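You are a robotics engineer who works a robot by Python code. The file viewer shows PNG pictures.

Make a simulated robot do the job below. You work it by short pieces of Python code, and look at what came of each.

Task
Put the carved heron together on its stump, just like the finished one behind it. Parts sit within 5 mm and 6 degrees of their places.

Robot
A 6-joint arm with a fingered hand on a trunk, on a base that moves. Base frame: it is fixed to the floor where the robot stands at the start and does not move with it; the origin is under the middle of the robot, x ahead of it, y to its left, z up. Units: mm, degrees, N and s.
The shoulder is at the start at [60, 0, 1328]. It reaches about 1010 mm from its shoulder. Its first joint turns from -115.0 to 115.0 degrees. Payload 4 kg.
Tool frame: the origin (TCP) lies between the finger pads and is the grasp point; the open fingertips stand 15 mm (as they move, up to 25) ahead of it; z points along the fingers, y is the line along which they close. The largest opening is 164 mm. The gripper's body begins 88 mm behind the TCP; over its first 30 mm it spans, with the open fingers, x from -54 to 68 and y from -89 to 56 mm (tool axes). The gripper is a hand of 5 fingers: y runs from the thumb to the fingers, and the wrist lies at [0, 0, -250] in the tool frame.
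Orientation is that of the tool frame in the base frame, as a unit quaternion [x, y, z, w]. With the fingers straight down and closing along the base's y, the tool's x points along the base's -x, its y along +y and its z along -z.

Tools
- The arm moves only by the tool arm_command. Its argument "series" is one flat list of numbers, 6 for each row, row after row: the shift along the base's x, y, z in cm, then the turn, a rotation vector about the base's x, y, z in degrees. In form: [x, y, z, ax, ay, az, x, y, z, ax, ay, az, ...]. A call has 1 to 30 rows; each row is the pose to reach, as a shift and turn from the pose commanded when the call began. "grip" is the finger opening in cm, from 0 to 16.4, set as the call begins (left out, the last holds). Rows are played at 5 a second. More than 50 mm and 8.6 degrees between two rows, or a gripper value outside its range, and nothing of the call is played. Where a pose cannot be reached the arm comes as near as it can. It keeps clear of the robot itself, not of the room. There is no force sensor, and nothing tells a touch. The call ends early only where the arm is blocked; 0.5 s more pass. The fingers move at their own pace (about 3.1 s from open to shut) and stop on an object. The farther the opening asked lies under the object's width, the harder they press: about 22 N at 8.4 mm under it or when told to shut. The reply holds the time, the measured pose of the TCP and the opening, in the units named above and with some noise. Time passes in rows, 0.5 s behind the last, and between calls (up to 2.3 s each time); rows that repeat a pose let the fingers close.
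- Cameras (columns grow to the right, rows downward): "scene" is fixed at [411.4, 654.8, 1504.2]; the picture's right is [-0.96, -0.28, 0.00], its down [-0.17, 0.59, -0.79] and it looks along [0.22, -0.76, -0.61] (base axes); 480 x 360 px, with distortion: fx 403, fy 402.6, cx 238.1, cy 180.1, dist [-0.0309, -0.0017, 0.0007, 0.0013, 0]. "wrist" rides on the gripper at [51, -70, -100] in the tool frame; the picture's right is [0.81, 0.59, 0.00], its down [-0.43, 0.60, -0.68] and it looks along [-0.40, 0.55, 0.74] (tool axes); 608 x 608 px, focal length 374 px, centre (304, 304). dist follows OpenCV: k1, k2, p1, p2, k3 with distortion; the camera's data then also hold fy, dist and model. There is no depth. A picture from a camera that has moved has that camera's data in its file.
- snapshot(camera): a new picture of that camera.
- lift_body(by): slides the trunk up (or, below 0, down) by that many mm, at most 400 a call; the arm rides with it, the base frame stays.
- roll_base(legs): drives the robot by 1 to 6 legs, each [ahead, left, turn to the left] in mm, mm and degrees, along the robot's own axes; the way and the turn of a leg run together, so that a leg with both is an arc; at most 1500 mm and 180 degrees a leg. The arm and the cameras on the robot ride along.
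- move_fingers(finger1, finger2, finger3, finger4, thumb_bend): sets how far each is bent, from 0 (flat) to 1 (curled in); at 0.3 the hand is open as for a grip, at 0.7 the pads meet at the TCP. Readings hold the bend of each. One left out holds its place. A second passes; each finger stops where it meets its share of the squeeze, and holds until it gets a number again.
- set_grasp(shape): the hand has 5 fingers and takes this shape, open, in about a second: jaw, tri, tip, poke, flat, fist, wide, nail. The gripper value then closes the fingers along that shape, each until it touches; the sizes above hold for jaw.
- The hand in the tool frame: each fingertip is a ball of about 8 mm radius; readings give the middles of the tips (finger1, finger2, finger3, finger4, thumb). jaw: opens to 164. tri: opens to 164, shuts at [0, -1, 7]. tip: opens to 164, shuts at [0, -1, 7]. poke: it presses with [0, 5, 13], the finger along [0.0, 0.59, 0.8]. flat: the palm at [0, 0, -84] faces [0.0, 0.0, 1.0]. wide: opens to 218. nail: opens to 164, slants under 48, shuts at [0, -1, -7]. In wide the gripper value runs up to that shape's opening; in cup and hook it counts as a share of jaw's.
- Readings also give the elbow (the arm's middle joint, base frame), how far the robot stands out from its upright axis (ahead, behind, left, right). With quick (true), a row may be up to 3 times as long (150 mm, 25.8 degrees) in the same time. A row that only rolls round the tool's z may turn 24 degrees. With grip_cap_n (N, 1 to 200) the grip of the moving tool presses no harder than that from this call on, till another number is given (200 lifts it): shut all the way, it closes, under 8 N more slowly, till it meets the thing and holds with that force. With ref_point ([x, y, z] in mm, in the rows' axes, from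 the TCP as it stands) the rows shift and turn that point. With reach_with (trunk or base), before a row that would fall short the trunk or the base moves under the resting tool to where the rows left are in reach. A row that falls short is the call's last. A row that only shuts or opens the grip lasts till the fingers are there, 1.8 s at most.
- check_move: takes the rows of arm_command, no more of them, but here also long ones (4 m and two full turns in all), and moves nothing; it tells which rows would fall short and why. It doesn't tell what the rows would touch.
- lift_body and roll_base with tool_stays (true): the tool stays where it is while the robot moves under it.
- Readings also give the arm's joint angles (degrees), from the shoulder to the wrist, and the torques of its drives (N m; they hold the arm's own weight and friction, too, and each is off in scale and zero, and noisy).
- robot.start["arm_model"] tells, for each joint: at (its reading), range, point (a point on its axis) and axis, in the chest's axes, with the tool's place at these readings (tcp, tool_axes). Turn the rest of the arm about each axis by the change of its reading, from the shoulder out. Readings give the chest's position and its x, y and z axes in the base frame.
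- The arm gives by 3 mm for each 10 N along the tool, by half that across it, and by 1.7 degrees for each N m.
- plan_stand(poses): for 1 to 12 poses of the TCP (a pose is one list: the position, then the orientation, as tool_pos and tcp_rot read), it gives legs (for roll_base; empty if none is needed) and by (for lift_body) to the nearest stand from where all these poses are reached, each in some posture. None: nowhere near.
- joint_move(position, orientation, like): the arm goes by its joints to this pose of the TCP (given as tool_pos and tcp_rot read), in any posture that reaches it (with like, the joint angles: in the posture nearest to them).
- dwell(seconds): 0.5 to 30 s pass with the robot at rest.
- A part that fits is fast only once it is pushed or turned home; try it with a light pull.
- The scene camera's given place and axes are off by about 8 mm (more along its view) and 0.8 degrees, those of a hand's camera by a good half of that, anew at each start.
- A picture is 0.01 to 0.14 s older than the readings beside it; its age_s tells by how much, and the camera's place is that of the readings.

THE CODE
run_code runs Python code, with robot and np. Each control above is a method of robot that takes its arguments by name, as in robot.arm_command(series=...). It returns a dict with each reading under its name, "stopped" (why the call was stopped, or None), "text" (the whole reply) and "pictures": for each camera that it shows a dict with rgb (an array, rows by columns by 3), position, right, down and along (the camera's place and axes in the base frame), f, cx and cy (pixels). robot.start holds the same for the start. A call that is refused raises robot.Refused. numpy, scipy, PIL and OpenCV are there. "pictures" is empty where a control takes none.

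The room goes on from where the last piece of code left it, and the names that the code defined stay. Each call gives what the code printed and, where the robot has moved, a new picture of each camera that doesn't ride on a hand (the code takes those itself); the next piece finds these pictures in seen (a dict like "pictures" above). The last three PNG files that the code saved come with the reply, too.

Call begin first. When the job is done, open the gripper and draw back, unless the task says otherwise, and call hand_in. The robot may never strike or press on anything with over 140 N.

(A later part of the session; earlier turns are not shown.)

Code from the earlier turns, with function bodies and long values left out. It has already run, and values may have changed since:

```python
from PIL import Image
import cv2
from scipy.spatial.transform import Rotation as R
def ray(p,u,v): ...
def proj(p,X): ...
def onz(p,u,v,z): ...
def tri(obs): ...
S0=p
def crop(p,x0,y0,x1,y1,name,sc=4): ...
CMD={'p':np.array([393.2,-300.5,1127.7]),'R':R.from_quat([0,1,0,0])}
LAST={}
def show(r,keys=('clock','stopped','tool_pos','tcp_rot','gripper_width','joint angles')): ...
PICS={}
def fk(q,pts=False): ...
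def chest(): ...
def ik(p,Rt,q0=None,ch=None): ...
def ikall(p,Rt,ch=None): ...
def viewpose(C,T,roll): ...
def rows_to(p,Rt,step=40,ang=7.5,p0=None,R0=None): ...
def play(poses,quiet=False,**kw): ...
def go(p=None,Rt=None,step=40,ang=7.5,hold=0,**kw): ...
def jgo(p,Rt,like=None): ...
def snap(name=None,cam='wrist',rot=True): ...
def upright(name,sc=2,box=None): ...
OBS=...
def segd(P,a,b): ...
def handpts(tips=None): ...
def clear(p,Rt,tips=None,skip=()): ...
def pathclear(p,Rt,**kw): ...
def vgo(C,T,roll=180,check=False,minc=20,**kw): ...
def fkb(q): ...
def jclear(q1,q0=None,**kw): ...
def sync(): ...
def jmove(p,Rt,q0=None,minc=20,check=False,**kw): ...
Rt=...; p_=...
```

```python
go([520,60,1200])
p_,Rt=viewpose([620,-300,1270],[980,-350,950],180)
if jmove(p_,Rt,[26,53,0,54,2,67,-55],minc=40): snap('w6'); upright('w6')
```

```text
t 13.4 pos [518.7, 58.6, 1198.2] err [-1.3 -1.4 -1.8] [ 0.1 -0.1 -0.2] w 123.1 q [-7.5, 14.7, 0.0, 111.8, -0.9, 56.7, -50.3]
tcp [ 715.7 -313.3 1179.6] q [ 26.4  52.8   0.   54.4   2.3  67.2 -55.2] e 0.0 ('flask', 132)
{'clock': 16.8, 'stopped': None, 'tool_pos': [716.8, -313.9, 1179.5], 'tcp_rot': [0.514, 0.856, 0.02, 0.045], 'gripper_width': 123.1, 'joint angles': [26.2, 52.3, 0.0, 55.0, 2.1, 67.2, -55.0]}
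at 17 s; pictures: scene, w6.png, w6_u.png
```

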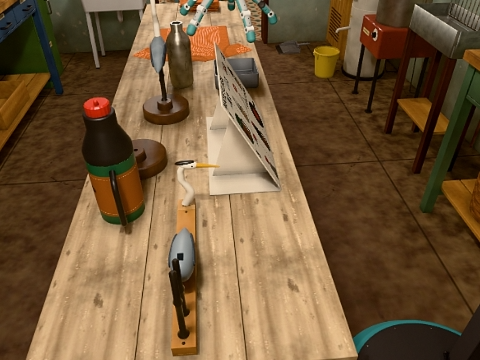

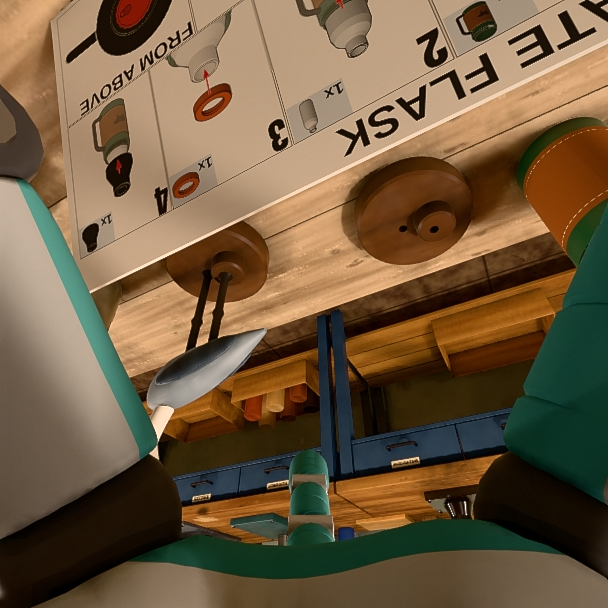

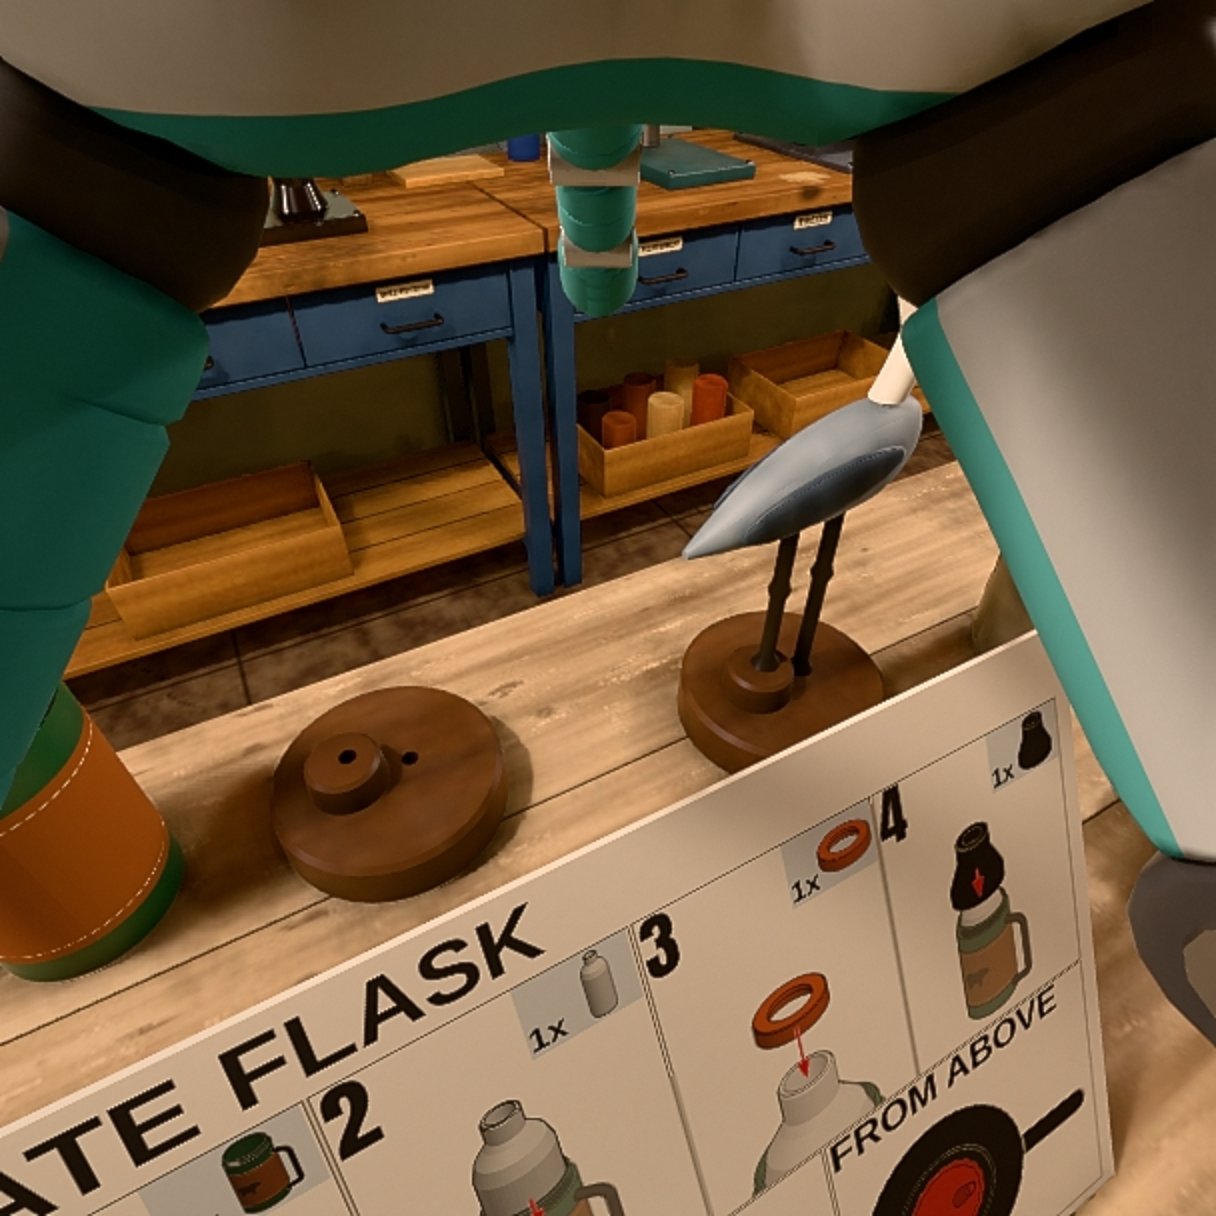

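```python
if vgo([660,-370,1230],[1015,-520,1090],180,minc=30): snap('w7'); upright('w7')
```

```text
tcp [ 773.2 -417.9 1181.1] q [ 31.7  56.2   0.   51.8   5.9  44.9 -47.9] e 0.0 ('model', 44)
t 18.1 pos [772.8, -418.3, 1180.2] err [-0.4 -0.4 -0.9] [0.4 0.3 0. ] w 123.1 q [31.8, 56.1, 0.0, 51.8, 6.1, 45.4, -48.1]
at 18 s; pictures: scene, w7.png, w7_u.png
```

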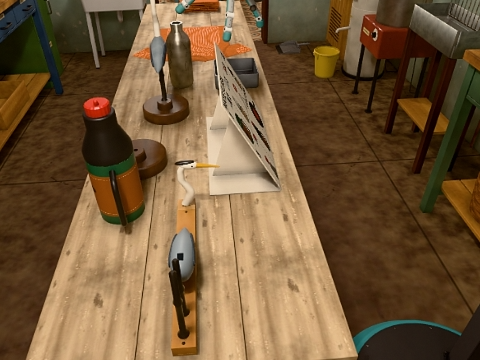

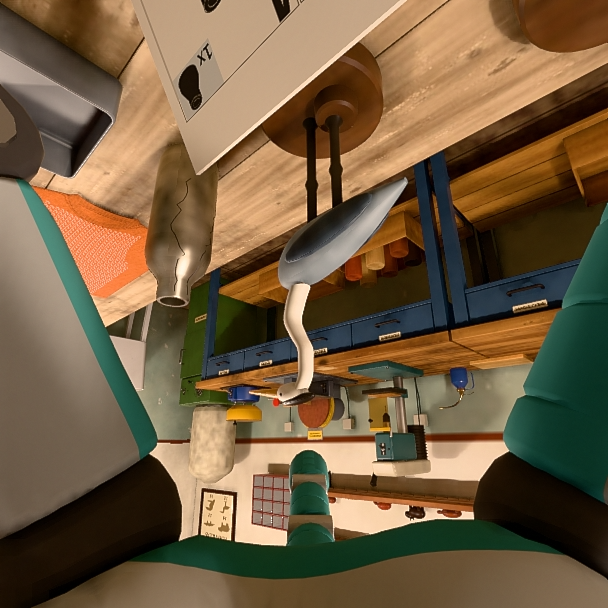

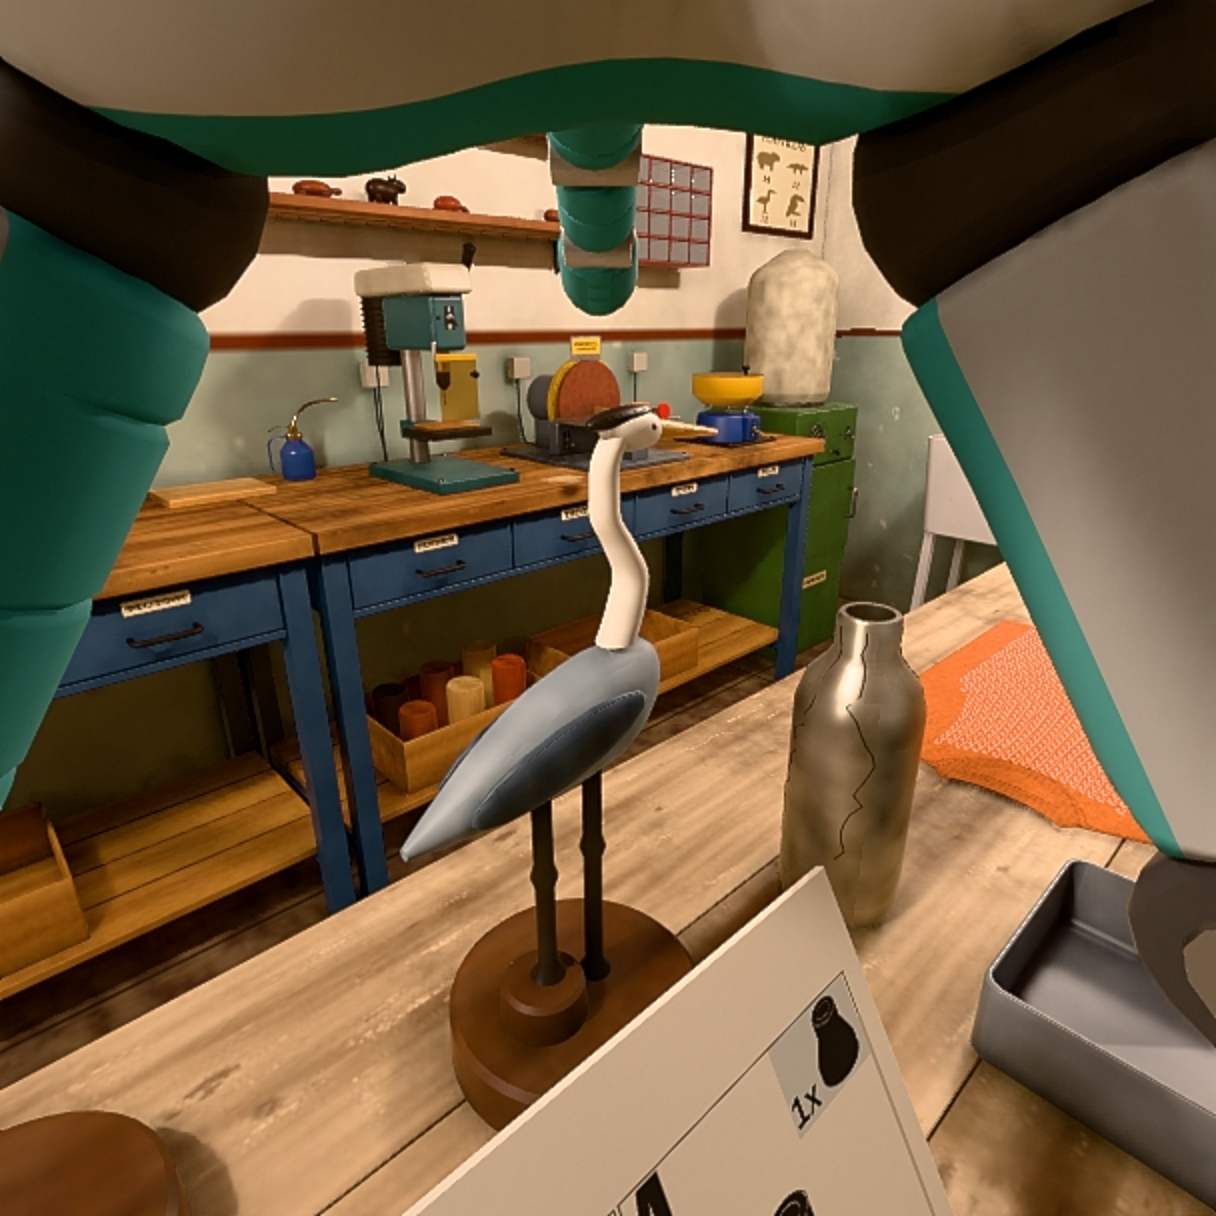

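```python
if vgo([600,-540,1250],[1015,-520,1090],180,minc=30): snap('w8'); upright('w8')
if vgo([690,-170,1290],[990,-330,930],170,minc=30): snap('w9')
```

```text
tcp [ 721.8 -534.2 1198.8] q [ 44.4  76.7   0.   11.8  20.   72.4 -85.8] e 11.6 ('model', 46)
not moved
tcp [ 767.3 -212.  1191.2] q [ 14.4  61.4   0.   37.5  -6.8  81.  -28.5] e 3.6 ('model', 47)
not moved
at 18 s; pictures: none, as the robot has not moved
```

```python
NN=np.array([0.936,0.353,0]);UU=np.array([0.353,-0.936,0]);NN/=np.linalg.norm(NN);UU/=np.linalg.norm(UU)
def T(n,u,z): return n*NN+u*UU+np.array([0,0,z])
p_,Rt=viewpose(T(90,520,1250),T(500,450,900),180)
jmove(p_,Rt,minc=30)
p_,Rt=viewpose(T(60,520,930),T(600,420,350),180)
print(ikall(p_,Rt))
if jmove(p_,Rt,minc=30): snap('w10'); upright('w10')
```

```text
tcp [ 352.8 -405.  1161.8] q [  57.9   21.3    0.   109.3    9.7   49.7 -130.5] e 0.0 ('model', 46)
{'clock': 21.5, 'stopped': None, 'tool_pos': [351.8, -404.9, 1162.4], 'tcp_rot': [0.207, 0.976, 0.042, 0.046], 'gripper_width': 123.1, 'joint angles': [57.8, 21.1, 0.0, 109.2, 9.6, 49.7, -130.0]}
[array([  59.1,   62.7,    0. ,   99.5,    2.6,   17.9, -128.7])]
tcp [ 315.  -419.9  831.2] q [  59.1   62.7    0.    99.5    2.6   17.9 -128.7] e 0.0 ('table', 9)
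not moved
at 21 s; pictures: scene
```

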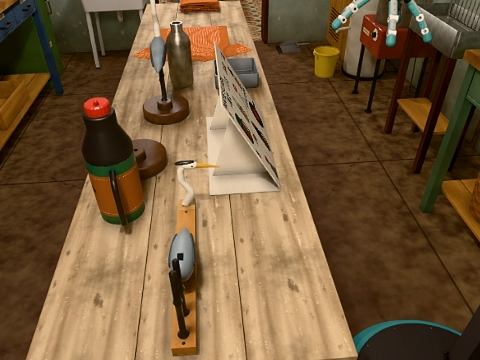

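```python
if jmove(p_,Rt,minc=5): snap('w10'); upright('w10')
```

```text
tcp [ 315.  -419.9  831.2] q [  59.1   62.7    0.    99.5    2.6   17.9 -128.7] e 0.0 ('table', 9)
{'clock': 24.3, 'stopped': None, 'tool_pos': [315.4, -419.0, 830.6], 'tcp_rot': [0.199, 0.98, 0.005, 0.005], 'gripper_width': 123.1, 'joint angles': [59.1, 62.5, 0.0, 100.0, 2.7, 17.5, -128.8]}
at 24 s; pictures: scene, w10.png, w10_u.png
```

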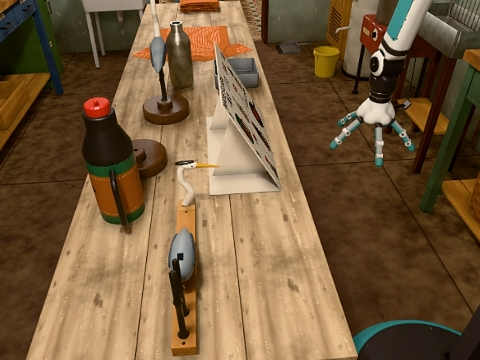

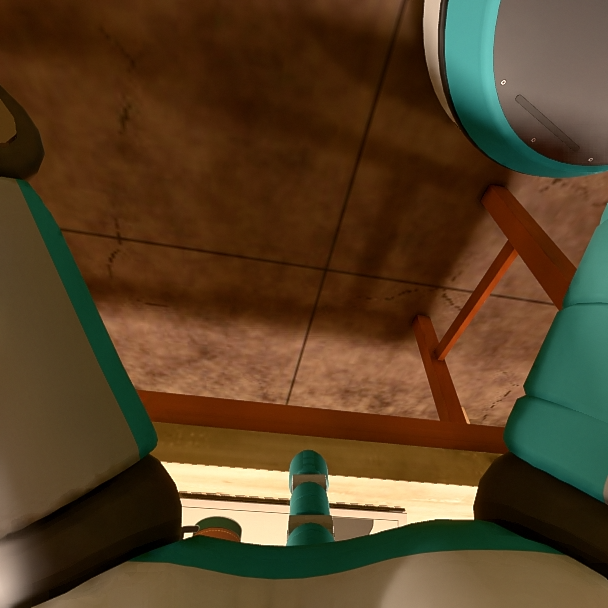

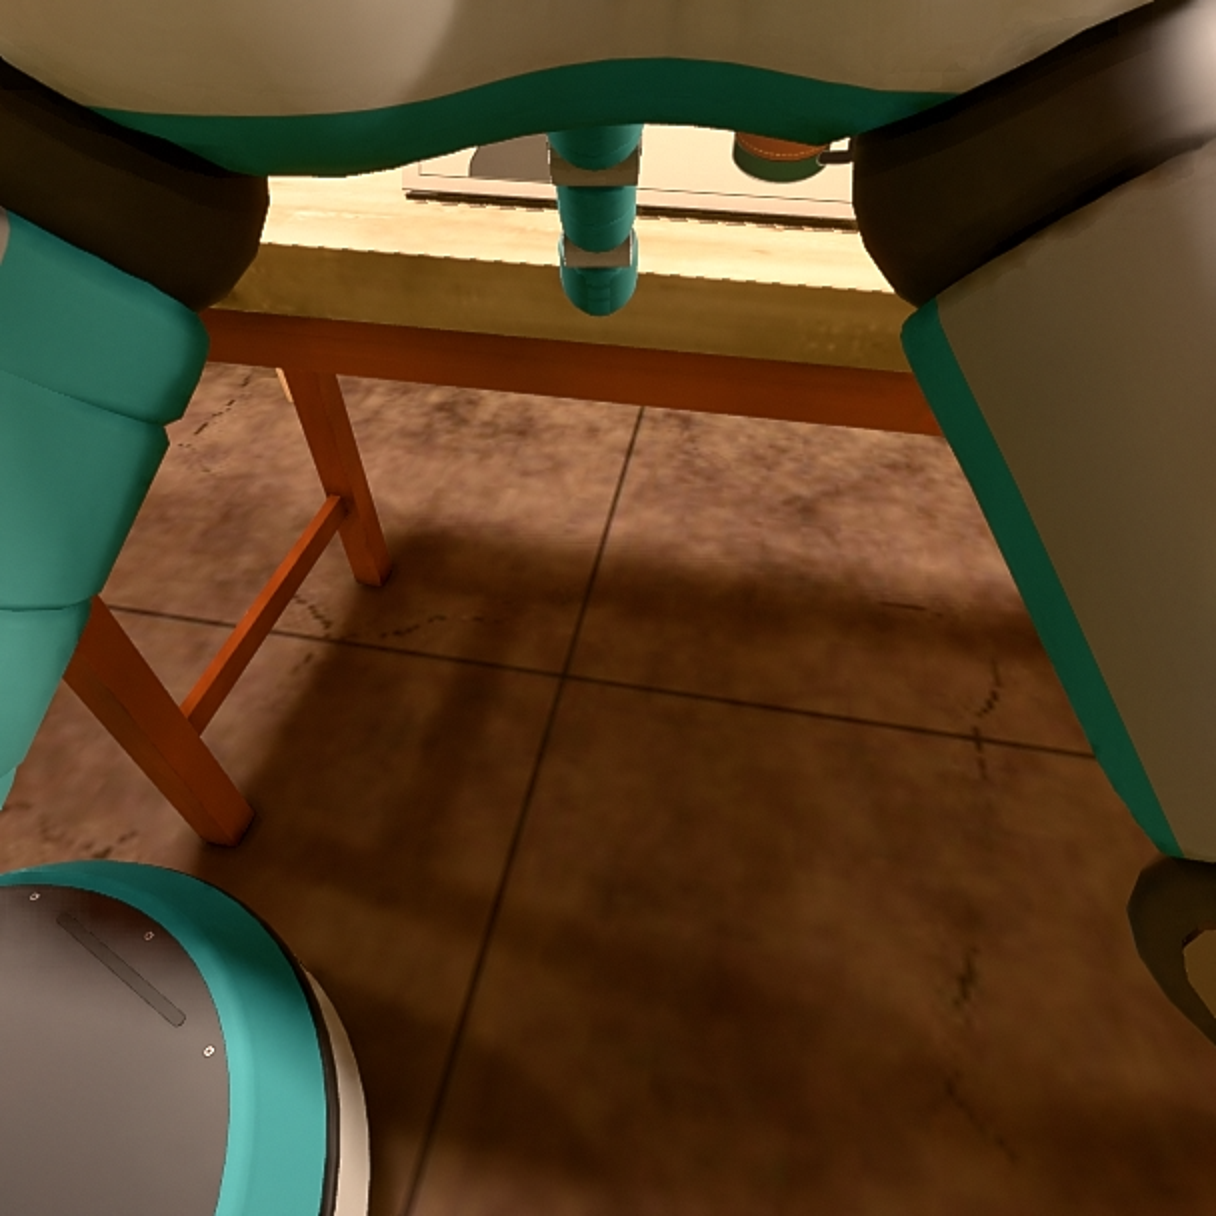

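```python
def nu(P): P=np.array(P);return np.array([P@NN,P@UU,P[2]])
P=PICS['w10']
for uv in((490,185),(482,202),(505,187),(415,318)): print(nu(onz(P,*uv,0)))
print([nu(onz(P,u,v,818)) for u,v in((165,462),(470,486))])
p_,Rt=viewpose(T(90,520,1280),T(500,450,930),180)
jmove(p_,Rt,minc=5)
tgt=T(20,330,0); x,y,h=LAST['robot x, y, heading']
r=robot.roll_base(legs=[[float(tgt[0]-x),float(tgt[1]-y),0]]); show(r); print(r['robot x, y, heading'],r['stands out']); sync()
```

```text
[413.6 -43.6   0. ]
[462.6 -47.5   0. ]
[411.6 -85.4   0. ]
[921.7 -40.5   0. ]
[array([327.5, 566. , 818. ]), array([328.5, 340.9, 818. ])]
tcp [ 352.8 -405.  1191.8] q [  57.8   18.7    0.   107.9    9.1   53.6 -129.5] e 0.0 ('table', 10)
{'clock': 27.3, 'stopped': None, 'tool_pos': [352.7, -406.0, 1192.3], 'tcp_rot': [0.205, 0.977, 0.043, 0.047], 'gripper_width': 123.1, 'joint angles': [57.8, 18.5, 0.0, 108.0, 9.0, 53.7, -129.5]}
{'clock': 29.9, 'stopped': None, 'tool_pos': [489.8, -705.9, 1191.4], 'tcp_rot': [0.204, 0.977, 0.042, 0.046], 'gripper_width': 123.1, 'joint angles': [57.8, 18.6, 0.0, 108.0, 9.0, 53.6, -129.5]}
[135.4, -300.6, 0.3] [466.0, 342.0, 309.0, 527.0]
at 30 s; pictures: scene
```

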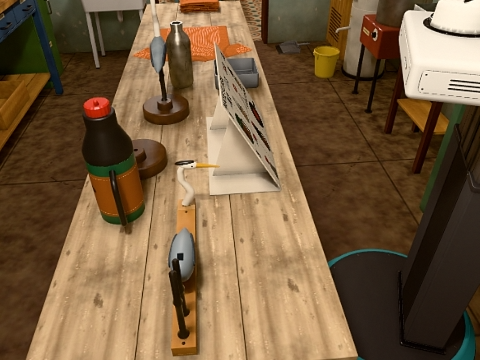

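```python
S1=seen['scene']
for z in (250,300,350): print(z,nu(onz(S1,401,345,z)),nu(onz(S1,401,272,z)),nu(onz(S1,330,265,z)))
for z in (1100,1150,1200): print(z,nu(onz(S1,404,95,z)))
sift=cv2.SIFT_create(nfeatures=3000,contrastThreshold=0.015)
# mask of the hand in spread shape
HM=np.zeros((608,608),np.uint8)
cv2.fillPoly(HM,[np.array([(0,0),(607,0),(607,190),(520,390),(498,450),(470,490),(468,515),(345,535),(335,445),(283,445),(280,540),(190,530),(190,470),(165,440),(50,180),(50,120),(0,70)])],255)
FE={}
def feats(n):
    if n not in FE:
        g=cv2.cvtColor(PICS[n]['rgb'],cv2.COLOR_RGB2GRAY)
        k,d=sift.detectAndCompute(g,HM);FE[n]=(np.array([x.pt for x in k]),d)
    return FE[n]
def match(a,b,th=4):
    ka,da=feats(a);kb,db=feats(b)
    m=cv2.BFMatcher().knnMatch(da,db,k=2);out=[]
    for x,y in m:
        if x.distance<0.75*y.distance:
            X,e=tri([(PICS[a],*ka[x.queryIdx]),(PICS[b],*kb[x.trainIdx])])
            ea=np.linalg.norm(proj(PICS[a],X)[0]-ka[x.queryIdx]);eb=np.linalg.norm(proj(PICS[b],X)[0]-kb[x.trainIdx])
            if max(ea,eb)<th and (X-PICS[a]['position'])@PICS[a]['along']>50: out.append((x.queryIdx,x.trainIdx,X,ea))
    return out
for a,b in(('w2','w3'),('w2','w5'),('w3','w5'),('w3','w4'),('w1','w5')):
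    m=match(a,b);X=np.array([x[2] for x in m]).reshape(-1,3);s=(X[:,2]>760)&(X[:,2]<850)&(X[:,0]<1000)
    print(a,b,len(m),s.sum(),np.percentile(X[s,2],[10,50,90]) if s.sum() else None,np.median([x[3] for x in m]) if m else None)
```

```text
250 [ 15.8 203.9 250. ] [-106.3  504.1  250. ] [164.1 562.8 250. ]
300 [ 39.7 177.2 300. ] [-77.5 465.4 300. ] [182.1 521.7 300. ]
350 [ 63.7 150.4 350. ] [-48.7 426.6 350. ] [200.1 480.6 350. ]
1100 [ 173.3  336.9 1100. ]
1150 [ 228.   237.4 1150. ]
1200 [ 282.8  137.9 1200. ]
w2 w3 239 139 [798.9 803.6 819.7] 0.4625641530084498
w2 w5 334 261 [782.7 794.5 807. ] 0.43203989656286723
w3 w5 136 98 [797.3 799.9 822.7] 0.15936289974004592
w3 w4 114 46 [798.8 799.5 827.3] 0.23090480859906565
w1 w5 27 27 [796.8 798.5 814.5] 0.3277259413262731
at 30 s; pictures: none, as the robot has not moved
```

```python
tgt=T(170,340,0); x,y,h=LAST['robot x, y, heading']
d=R.from_euler('z',-h,degrees=True).apply(tgt-np.array([x,y,0]))
r=robot.roll_base(legs=[[float(d[0]),float(d[1]),0]]); show(r); print(r['robot x, y, heading'],r['stands out']); sync()
for nm,obs in dict(leg1top=[('w2',496,409),('w3',486,406),('w4',446,429)],leg2top=[('w2',432,380),('w3',418,372),('w4',376,391)],
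   leg1foot=[('w2',443,259),('w3',443,223),('w4',430,185)],leg2foot=[('w2',401,258),('w3',396,222),('w4',369,185)],tail=[('w2',208,266),('w3',176,235),('w4',93,209)],sock=[('w2',348,317),('w3',331,297),('w5',346,325)],
   mtail=[('w6',266,330),('w7',405,180)],mneck=[('w6',163,409),('w7',300,286)],mboss=[('w6',225,276),('w7',334,120)],mlow=[('w6',207,274),('w7',310,123)],signcorner=[('w6',91,291),('w7',198,174)]).items():
    print(nm,tri([(PICS[n],u,v) for n,u,v in obs]))
print(onz(PICS['w6'],434.5,229.5,855),onz(PICS['w6'],403,229,830))
```

```text
{'clock': 31.9, 'stopped': None, 'tool_pos': [634.5, -662.0, 1192.0], 'tcp_rot': [0.203, 0.977, 0.042, 0.046], 'gripper_width': 123.1, 'joint angles': [57.8, 18.5, 0.0, 108.0, 9.0, 53.6, -129.5]}
[275.5, -256.6, 0.3] [467.0, 319.0, 308.0, 527.0]
leg1top (array([ 619.7,  303.6, 1002.7]), [0.8, 0.7, 0.2])
leg2top (array([633.9, 260.4, 978.5]), [0.8, 0.3, 0.6])
leg1foot (array([620.5, 304.7, 829.2]), [0.3, 0.5, 0.2])
leg2foot (array([635.5, 261.7, 829.4]), [0.7, 0.8, 0.0])
tail (array([704.6,  69.5, 848.8]), [1.0, 0.5, 0.6])
sock (array([656.7, 201.3, 913.2]), [1.2, 0.6, 0.5])
mtail (array([ 983.8, -395.5,  983.2]), [0.2, 0.2])
mneck (array([1017.7, -524.9, 1063.5]), [0.2, 0.2])
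mboss (array([1004.3, -472.8,  853.6]), [0.2, 0.2])
mlow (array([1017.9, -510.4,  829.9]), [0.0, 0.0])
signcorner (array([ 914. , -598.5,  958.7]), [3.5, 3.5])
[ 958.6 -163.5  855. ] [ 971.5 -200.7  830. ]
at 32 s; pictures: scene
```

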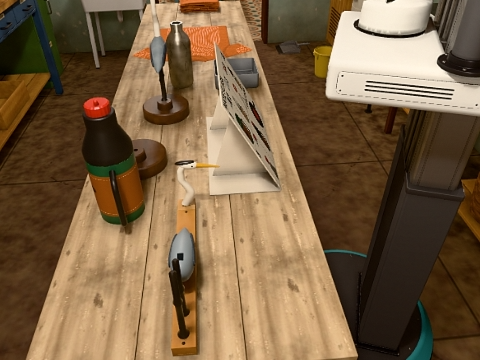

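```python
print(tri([(PICS['w7'],198,174),(S0,645/3,127/3)]))
print(onz(S0,368/3,630/3,800),[onz(S0,290/3,312/3,z) for z in (1090,1110,1130)])
print([onz(S0,665/3,310/3,z) for z in (1000,1020,1040)],onz(S0,840/3,570/3,800),onz(S0,630/3,585/3,800))
OBS={'leg1':([620,304,825],[620,304,1003],8),'leg2':([635,261,825],[635,261,979],8),'body':([660,190,885],[695,100,860],32),
'neck':([755,-40,825],[755,-40,965],22),'beak':([770,-30,955],[680,-65,950],10),'flask':([915,-10,800],[915,-10,1010],65),'flasktop':([915,-10,1000],[915,-10,1090],40),'handle':([880,85,840],[880,85,1000],12),
'model':([1010,-500,800],[1020,-530,1190],40),'mbody':([984,-395,985],[1020,-530,1040],32),'mbeak':([1015,-520,1190],[1045,-610,1190],15),'bottle':([1065,-780,800],[1065,-780,1050],50),
'sign_top':([705,-215,1035],[865,-630,1035],10),'sign_near':([538,-205,800],[705,-215,1035],10),'sign_back':([717,-135,800],[705,-215,1035],10)}
def clear(p,Rt,tips=None,skip=()):
    P,rad=handpts(tips);P=Rt.apply(P)+p
    d={k:(segd(P,a,b)-rad-r).min() for k,(a,b,r) in OBS.items() if k not in skip}
    d['table']=(P[:,2]-rad-800).min()
    k=min(d,key=d.get);return k,round(float(d[k]))
p_,Rt=viewpose([690,-600,1270],[1015,-500,1060],180)
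if jmove(p_,Rt,minc=30): snap('w8'); upright('w8')
p_,Rt=viewpose([760,-300,1270],[965,-180,860],180)
if jmove(p_,Rt,minc=30): snap('w9'); upright('w9')
```

```text
(array([ 810.9, -499.9, 1082.8]), [7.9, 7.9])
[917.1 -12.6 800. ] [array([ 940.3,  -38.9, 1090. ]), array([ 914.8,   -5.4, 1110. ]), array([ 889.3,   28.1, 1130. ])]
[array([ 728.2, -285.3, 1000. ]), array([ 715.6, -248. , 1020. ]), array([ 703. , -210.8, 1040. ])] [ 538.8 -207.4  800. ] [ 717.7 -133.5  800. ]
tcp [ 795.5 -567.6 1197.1] q [  40.2   20.7    0.   105.2   18.1   46.9 -104.6] e 0.0 ('model', 76)
{'clock': 34.0, 'stopped': None, 'tool_pos': [795.4, -566.7, 1196.5], 'tcp_rot': [0.312, 0.94, 0.08, 0.108], 'gripper_width': 123.1, 'joint angles': [40.4, 20.7, 0.0, 105.2, 18.1, 47.2, -104.8]}
tcp [ 814.3 -268.3 1153.6] q [ -1.7  25.8   0.  104.3  -6.7  61.2 -60.5] e 0.0 ('model', 65)
{'clock': 37.3, 'stopped': None, 'tool_pos': [814.1, -267.2, 1153.9], 'tcp_rot': [0.204, 0.973, -0.073, -0.083], 'gripper_width': 123.1, 'joint angles': [-1.5, 25.5, 0.0, 104.6, -6.6, 61.3, -60.8]}
at 37 s; pictures: scene, w8_u.png, w9.png, w9_u.png
```

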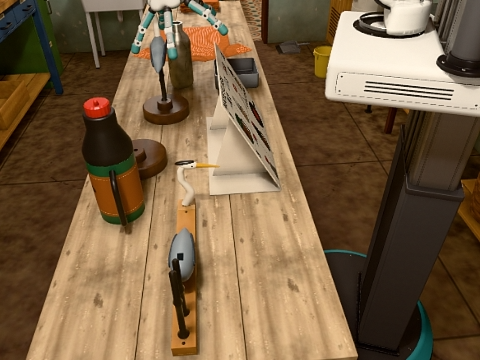

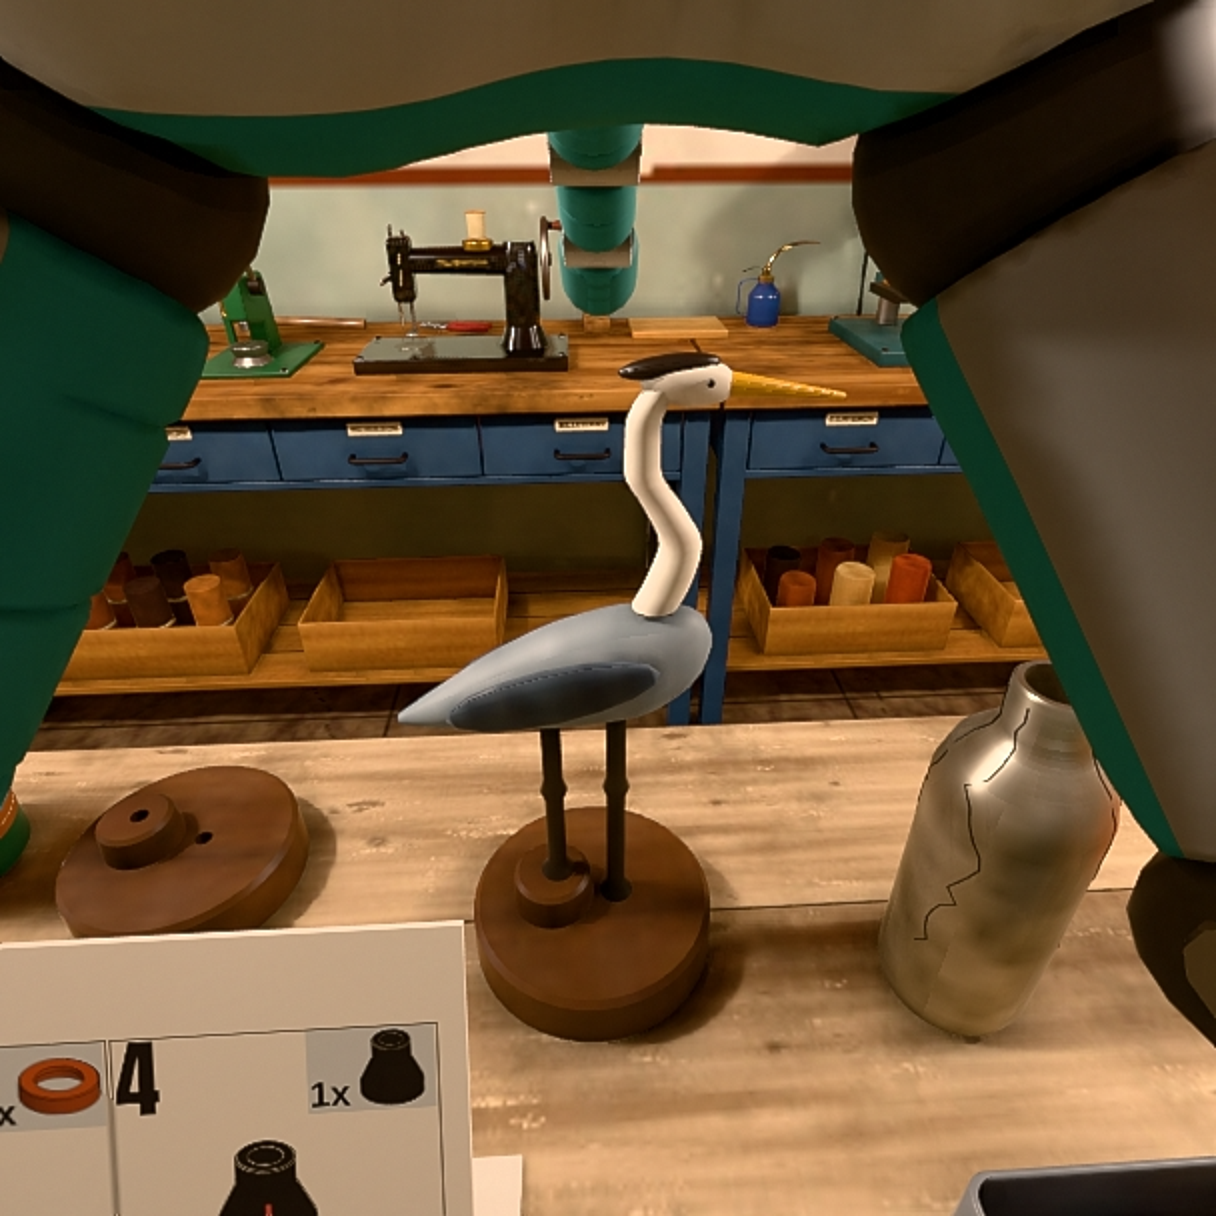

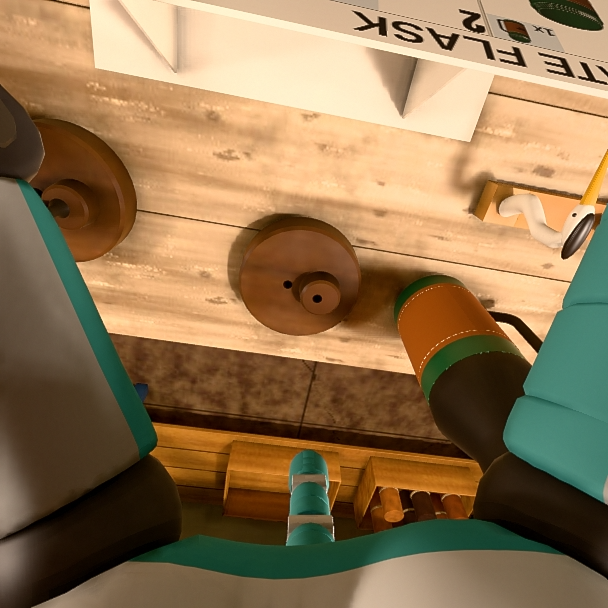

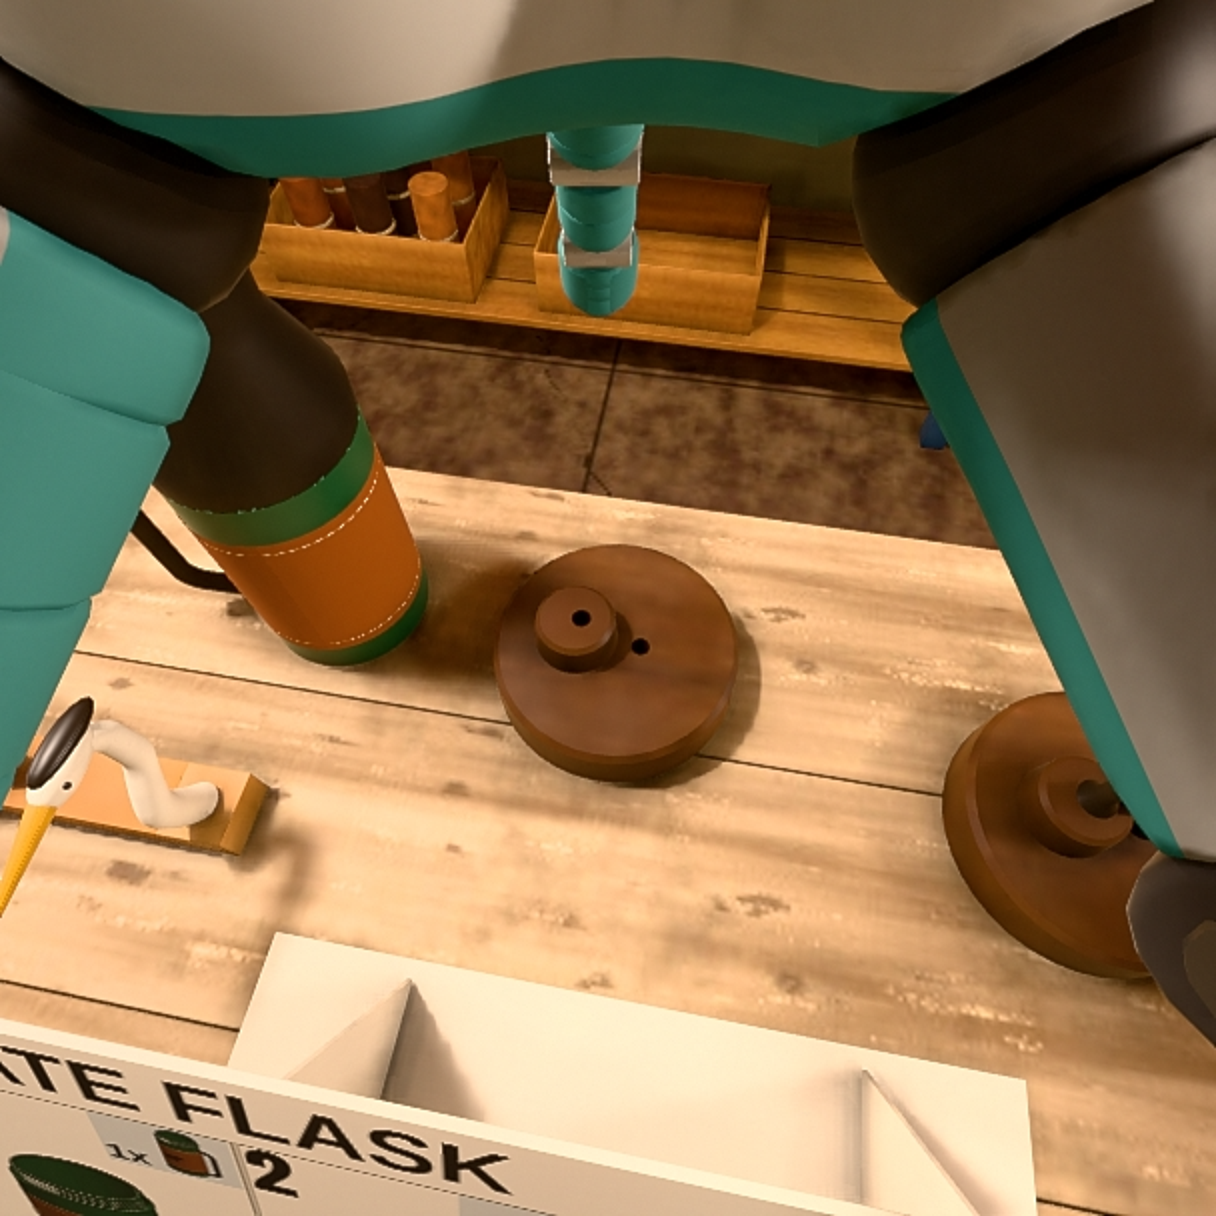

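```python
def U(n,u,v,sc=2): return (PICS[n],607-((u+.5)/sc-.5),607-((v+.5)/sc-.5))
print('sign corner',tri([U('w7',820,868),U('w8',463,922)]),tri([U('w7',820,868),U('w8',463,922),(S0,645/3,127/3)]))
print('boss',tri([U('w6',346,757),U('w8',138,816),U('w9',581,618)]),tri([U('w8',138,816),U('w9',581,618)]))
print('low',tri([U('w6',409,758),U('w8',204,838),U('w9',640,646)]),tri([U('w8',204,838),U('w9',640,646)]))
print('mtail',tri([U('w6',685,555),U('w7',404,856),U('w8',399,717)]))
print('mbeak',tri([U('w7',718,432),U('w8',846,395)]))
print('mcrest',tri([U('w7',587,427),U('w8',619,373)]))
print('meye',tri([U('w7',654,427),U('w8',711,383)]))
for z in (1020,1050,1080): print(z,onz(*U('w9',0,1020),z),onz(*U('w9',1000,1210),z),onz(*U('w6',0,1130),z),onz(*U('w6',1035,632),z))
```

```text
sign corner (array([ 818.2, -512.3, 1062.8]), [0.1, 0.1]) (array([ 816.2, -512.7, 1073.8]), [8.0, 5.3, 10.9])
boss (array([ 948.1, -169.7,  865.8]), [2.1, 1.4, 2.4]) (array([ 946.4, -172.9,  868.8]), [1.3, 1.3])
low (array([ 961.8, -205.3,  839.8]), [2.0, 1.6, 2.4]) (array([ 960.2, -207.8,  842.4]), [1.6, 1.6])
mtail (array([ 964.9, -392.6,  997.7]), [0.7, 1.2, 0.8])
mbeak (array([1045.9, -603.2, 1173.2]), [0.0, 0.0])
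mcrest (array([1009.7, -506.7, 1185. ]), [0.1, 0.1])
meye (array([1015.7, -546.4, 1182.2]), [0.0, 0.0])
1020 [ 675.  -143.4 1020. ] [ 778.7 -407.8 1020. ] [ 705.1 -136.  1020. ] [ 853.  -538.1 1020. ]
1050 [ 685.3 -162.1 1050. ] [ 776.5 -394.8 1050. ] [ 695.1 -155.4 1050. ] [ 825.3 -509.3 1050. ]
1080 [ 695.6 -180.9 1080. ] [ 774.4 -381.8 1080. ] [ 685.2 -174.9 1080. ] [ 797.6 -480.5 1080. ]
at 37 s; pictures: none, as the robot has not moved
```

```python
OBS['sign_top']=([680,-160,1063],[822,-515,1063],10);OBS['sign_near']=([538,-205,800],[680,-160,1063],10);OBS['sign_back']=([717,-135,800],[680,-160,1063],10)
OBS['sign_mid']=([610,-185,930],[750,-545,930],30)
def tryview(name,C,T_,roll,minc=30):
    p_,Rt=viewpose(C,T_,roll)
    sols=ikall(p_,Rt); q0=np.array(LAST['joint angles'])
    sols=sorted(sols,key=lambda q:np.abs(q-q0).max())
    for q in sols:
        c=jclear(q)
        if c[1]>=minc and abs(q[5])>8:
            r=robot.joint_move(position=[float(x) for x in p_],orientation=[float(x) for x in Rt.as_quat()],like=[float(x) for x in q]);LAST.update(r)
            CMD['p']=p_;CMD['R']=Rt
            if r['stopped']: print(r['text']);sync();return False
            r=robot.dwell(seconds=0.7);LAST.update(r)
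            snap(name);print(name,'ok',c,r['joint angles'],np.array(r['tool_pos'])-p_);return True
    print(name,'skipped',[(q,jclear(q)) for q in sols]);return False
ST=[955,-190,850]
tryview('a1',[780,-200,1290],ST,180)
tryview('a2',[800,-250,1300],ST,120)
tryview('a3',[800,-150,1310],ST,240)
tryview('a4',[900,-20,1330],ST,180)
tryview('a5',[930,-200,1330],ST,90)
tryview('a6',[780,-380,1280],ST,210)
def sheet(names,fn,cols=3,s=480):
    names=[n for n in names if n in PICS];rows=(len(names)+cols-1)//cols
    im=Image.new('RGB',(cols*s,rows*s))
    for i,n in enumerate(names): im.paste(Image.fromarray(PICS[n]['rgb']).resize((s,s),Image.LANCZOS),((i%cols)*s,(i//cols)*s))
    im.save(fn)
sheet(['a1','a2','a3','a4','a5','a6'],'sheet.png')
```

```text
a1 ok ('flasktop', 66) [-6.1, 33.0, 0.0, 92.3, 1.5, 75.7, -33.5] [ 0.6 -0.5  0.7]
a2 ok ('sign_top', 65) [-18.9, 23.5, 0.0, 111.2, -44.0, 57.5, -62.8] [-0.1 -0.7  1.1]
a3 ok ('sign_top', 49) [5.8, 21.8, 0.0, 112.4, 46.4, 54.9, -4.1] [ 0.2 -0.1 -0.4]
a4 ok ('sign_top', 68) [-9.7, 35.2, 0.0, 82.9, 24.3, 66.9, 35.4] [-0.  -0.1 -1. ]
a5 ok ('flasktop', 53) [-21.5, 32.8, 0.0, 95.6, 128.9, -60.7, 85.0] [1.1 0.8 0.1]
a6 ok ('flasktop', 56) [11.1, 32.8, 0.0, 92.8, 4.5, 75.2, -71.6] [-1.   0.1 -1.4]
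at 60 s; pictures: scene, a5.png, a6.png, sheet.png
```

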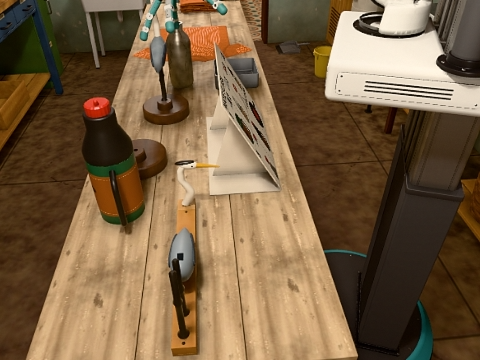

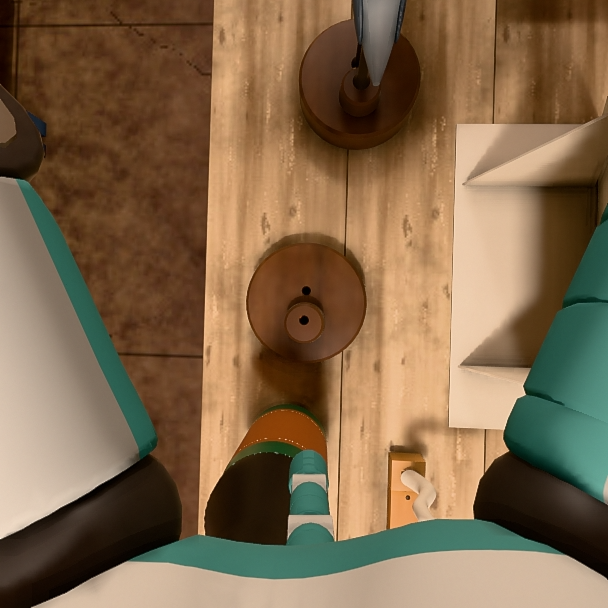

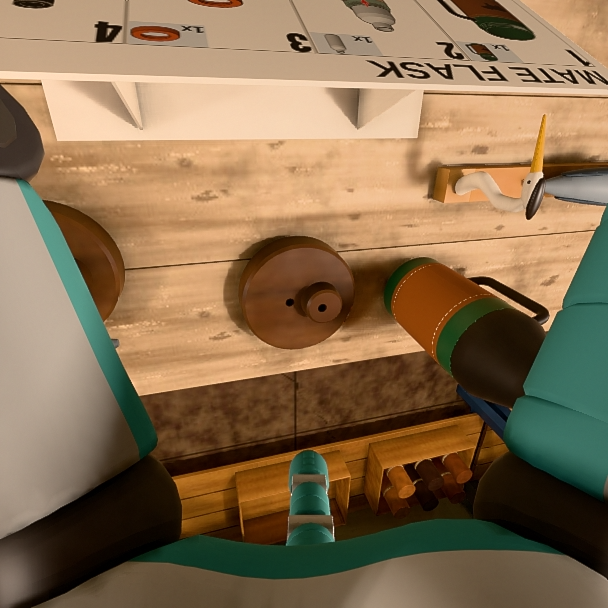

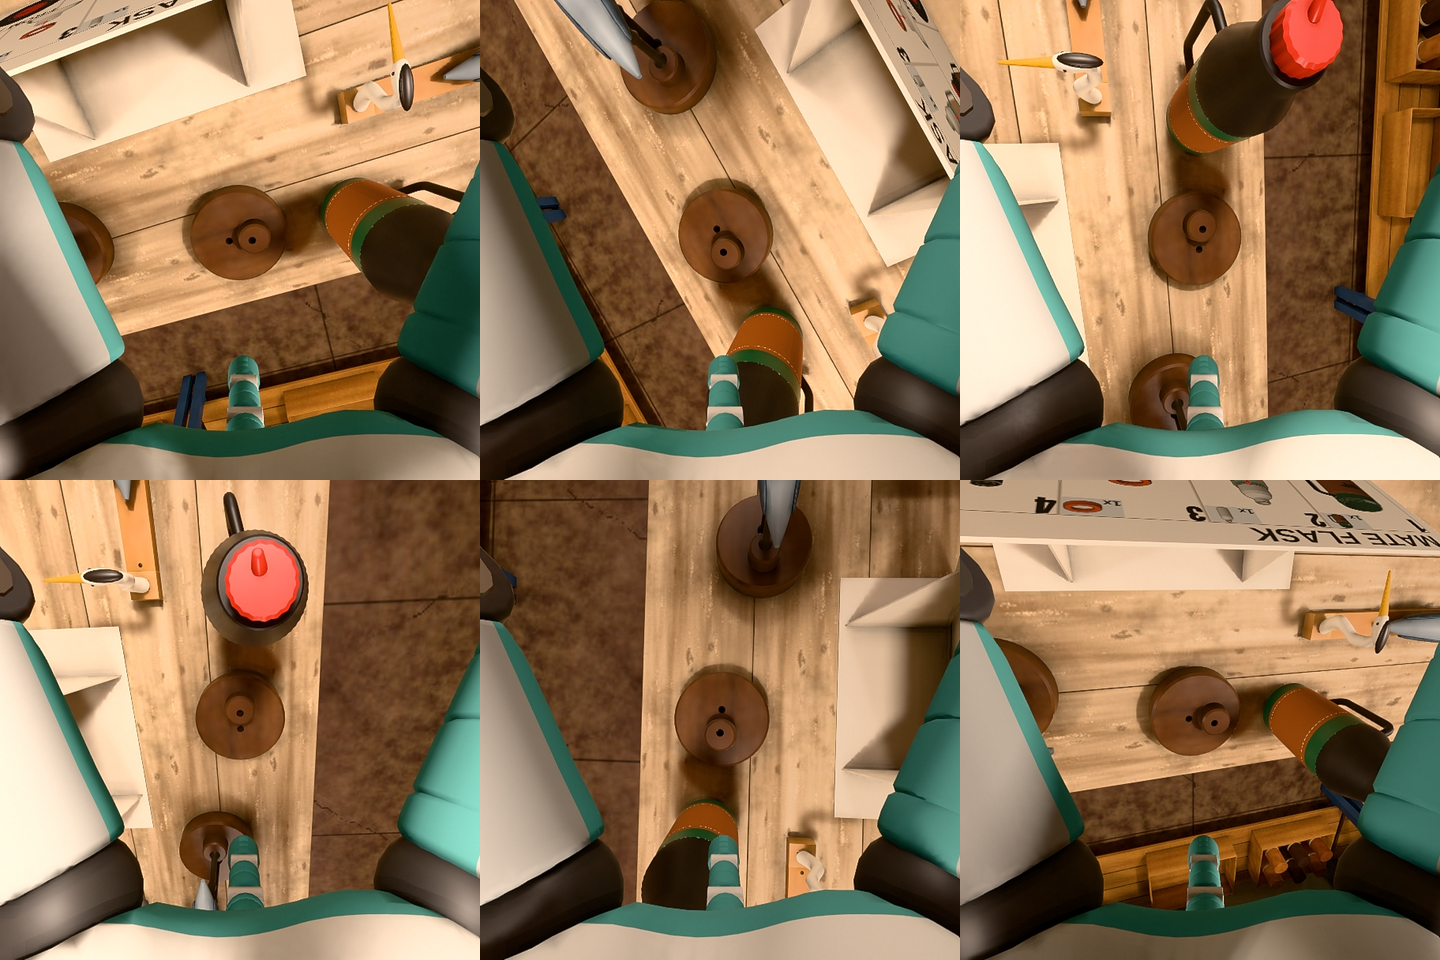

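```python
go(CMD['p']+[0,0,70])
tryview('b1',[640,-60,1290],[740,0,880],180)
tryview('b2',[560,20,1180],[700,100,870],180)
tryview('b3',[560,100,1230],[660,200,880],150)
tryview('b4',[640,60,1250],[660,200,880],180)
tryview('b5',[480,180,1130],[650,220,900],180)
tryview('b6',[500,60,1050],[740,0,900],200)
sheet(['b1','b2','b3','b4','b5','b6'],'sheet.png')
```

```text
!! clock: 60.8
tool_pos: [821.7, -330.2, 1221.1]
tcp_rot: [0.265, 0.947, 0.022, -0.18]
gripper_width: 123.1
shape: fingers
bend: [0.08, 0.02, 0.02, 0.08, 0.0]
fingertips: [[110.2, -36.7, -9.8], [68.5, 94.9, -10.2], [-69.3, 94.7, -10.5], [-109.4, -35.9, -9.9], [-0.1, -118.2, -13.2]]
joint angles: [11.0, 28.2, 0.0, 91.2, 4.2, 80.9, -70.9]
joint torques: [-1.01, -28.24, -1.7, -6.36, 0.15, 0.67, -0.02]
elbow: [536.7, -297.3, 1620.2]
out of reach, approached as far as the arm can: row 2 (row 2: joint 5 at its end (1 is at the shoulder); short by 13.0 mm and 1.0 degrees)
joints allow a turn about the tool's z of: [240.0, -100.0]
trunk travel left (down, up): [-856.0, 134.0]
robot x, y, heading: [275.5, -256.5, 0.3]
stands out: [681.0, 319.0, 308.0, 308.0]
chest position: [281.3, -258.7, 1327.6]
chest axes: [[1.0, 0.0052, -0.0017], [-0.0052, 1.0, -0.0005], [0.0017, 0.0005, 1.0]]
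b1 ok ('flasktop', 53) [-32.2, 24.2, 0.0, 108.8, 1.1, 73.5, -35.0] [0.1 0.1 0.3]
b2 ok ('neck', 78) [-45.6, 29.6, 0.0, 116.0, 5.8, 49.0, -24.1] [-1.   0.2 -0.5]
b3 ok ('leg2', 73) [-63.6, 35.6, 0.0, 99.5, -14.6, 67.5, -34.6] [-0.7 -1.1  1.5]
b4 ok ('leg2', 73) [-54.4, 33.3, 0.0, 98.9, -10.5, 67.6, -57.5] [-0.6 -0.5 -0.8]
b5 ok ('leg1', 40) [-62.3, 38.5, 0.0, 106.1, 6.6, 39.1, 8.1] [-1.1 -0.1 -0.1]
b6 skipped [(array([-53.8,  32. ,   0. , 140.7,  42. , -16.4,   2.3]), ('leg1', 17))]
at 74 s; pictures: scene, b4.png, b5.png, sheet.png
```

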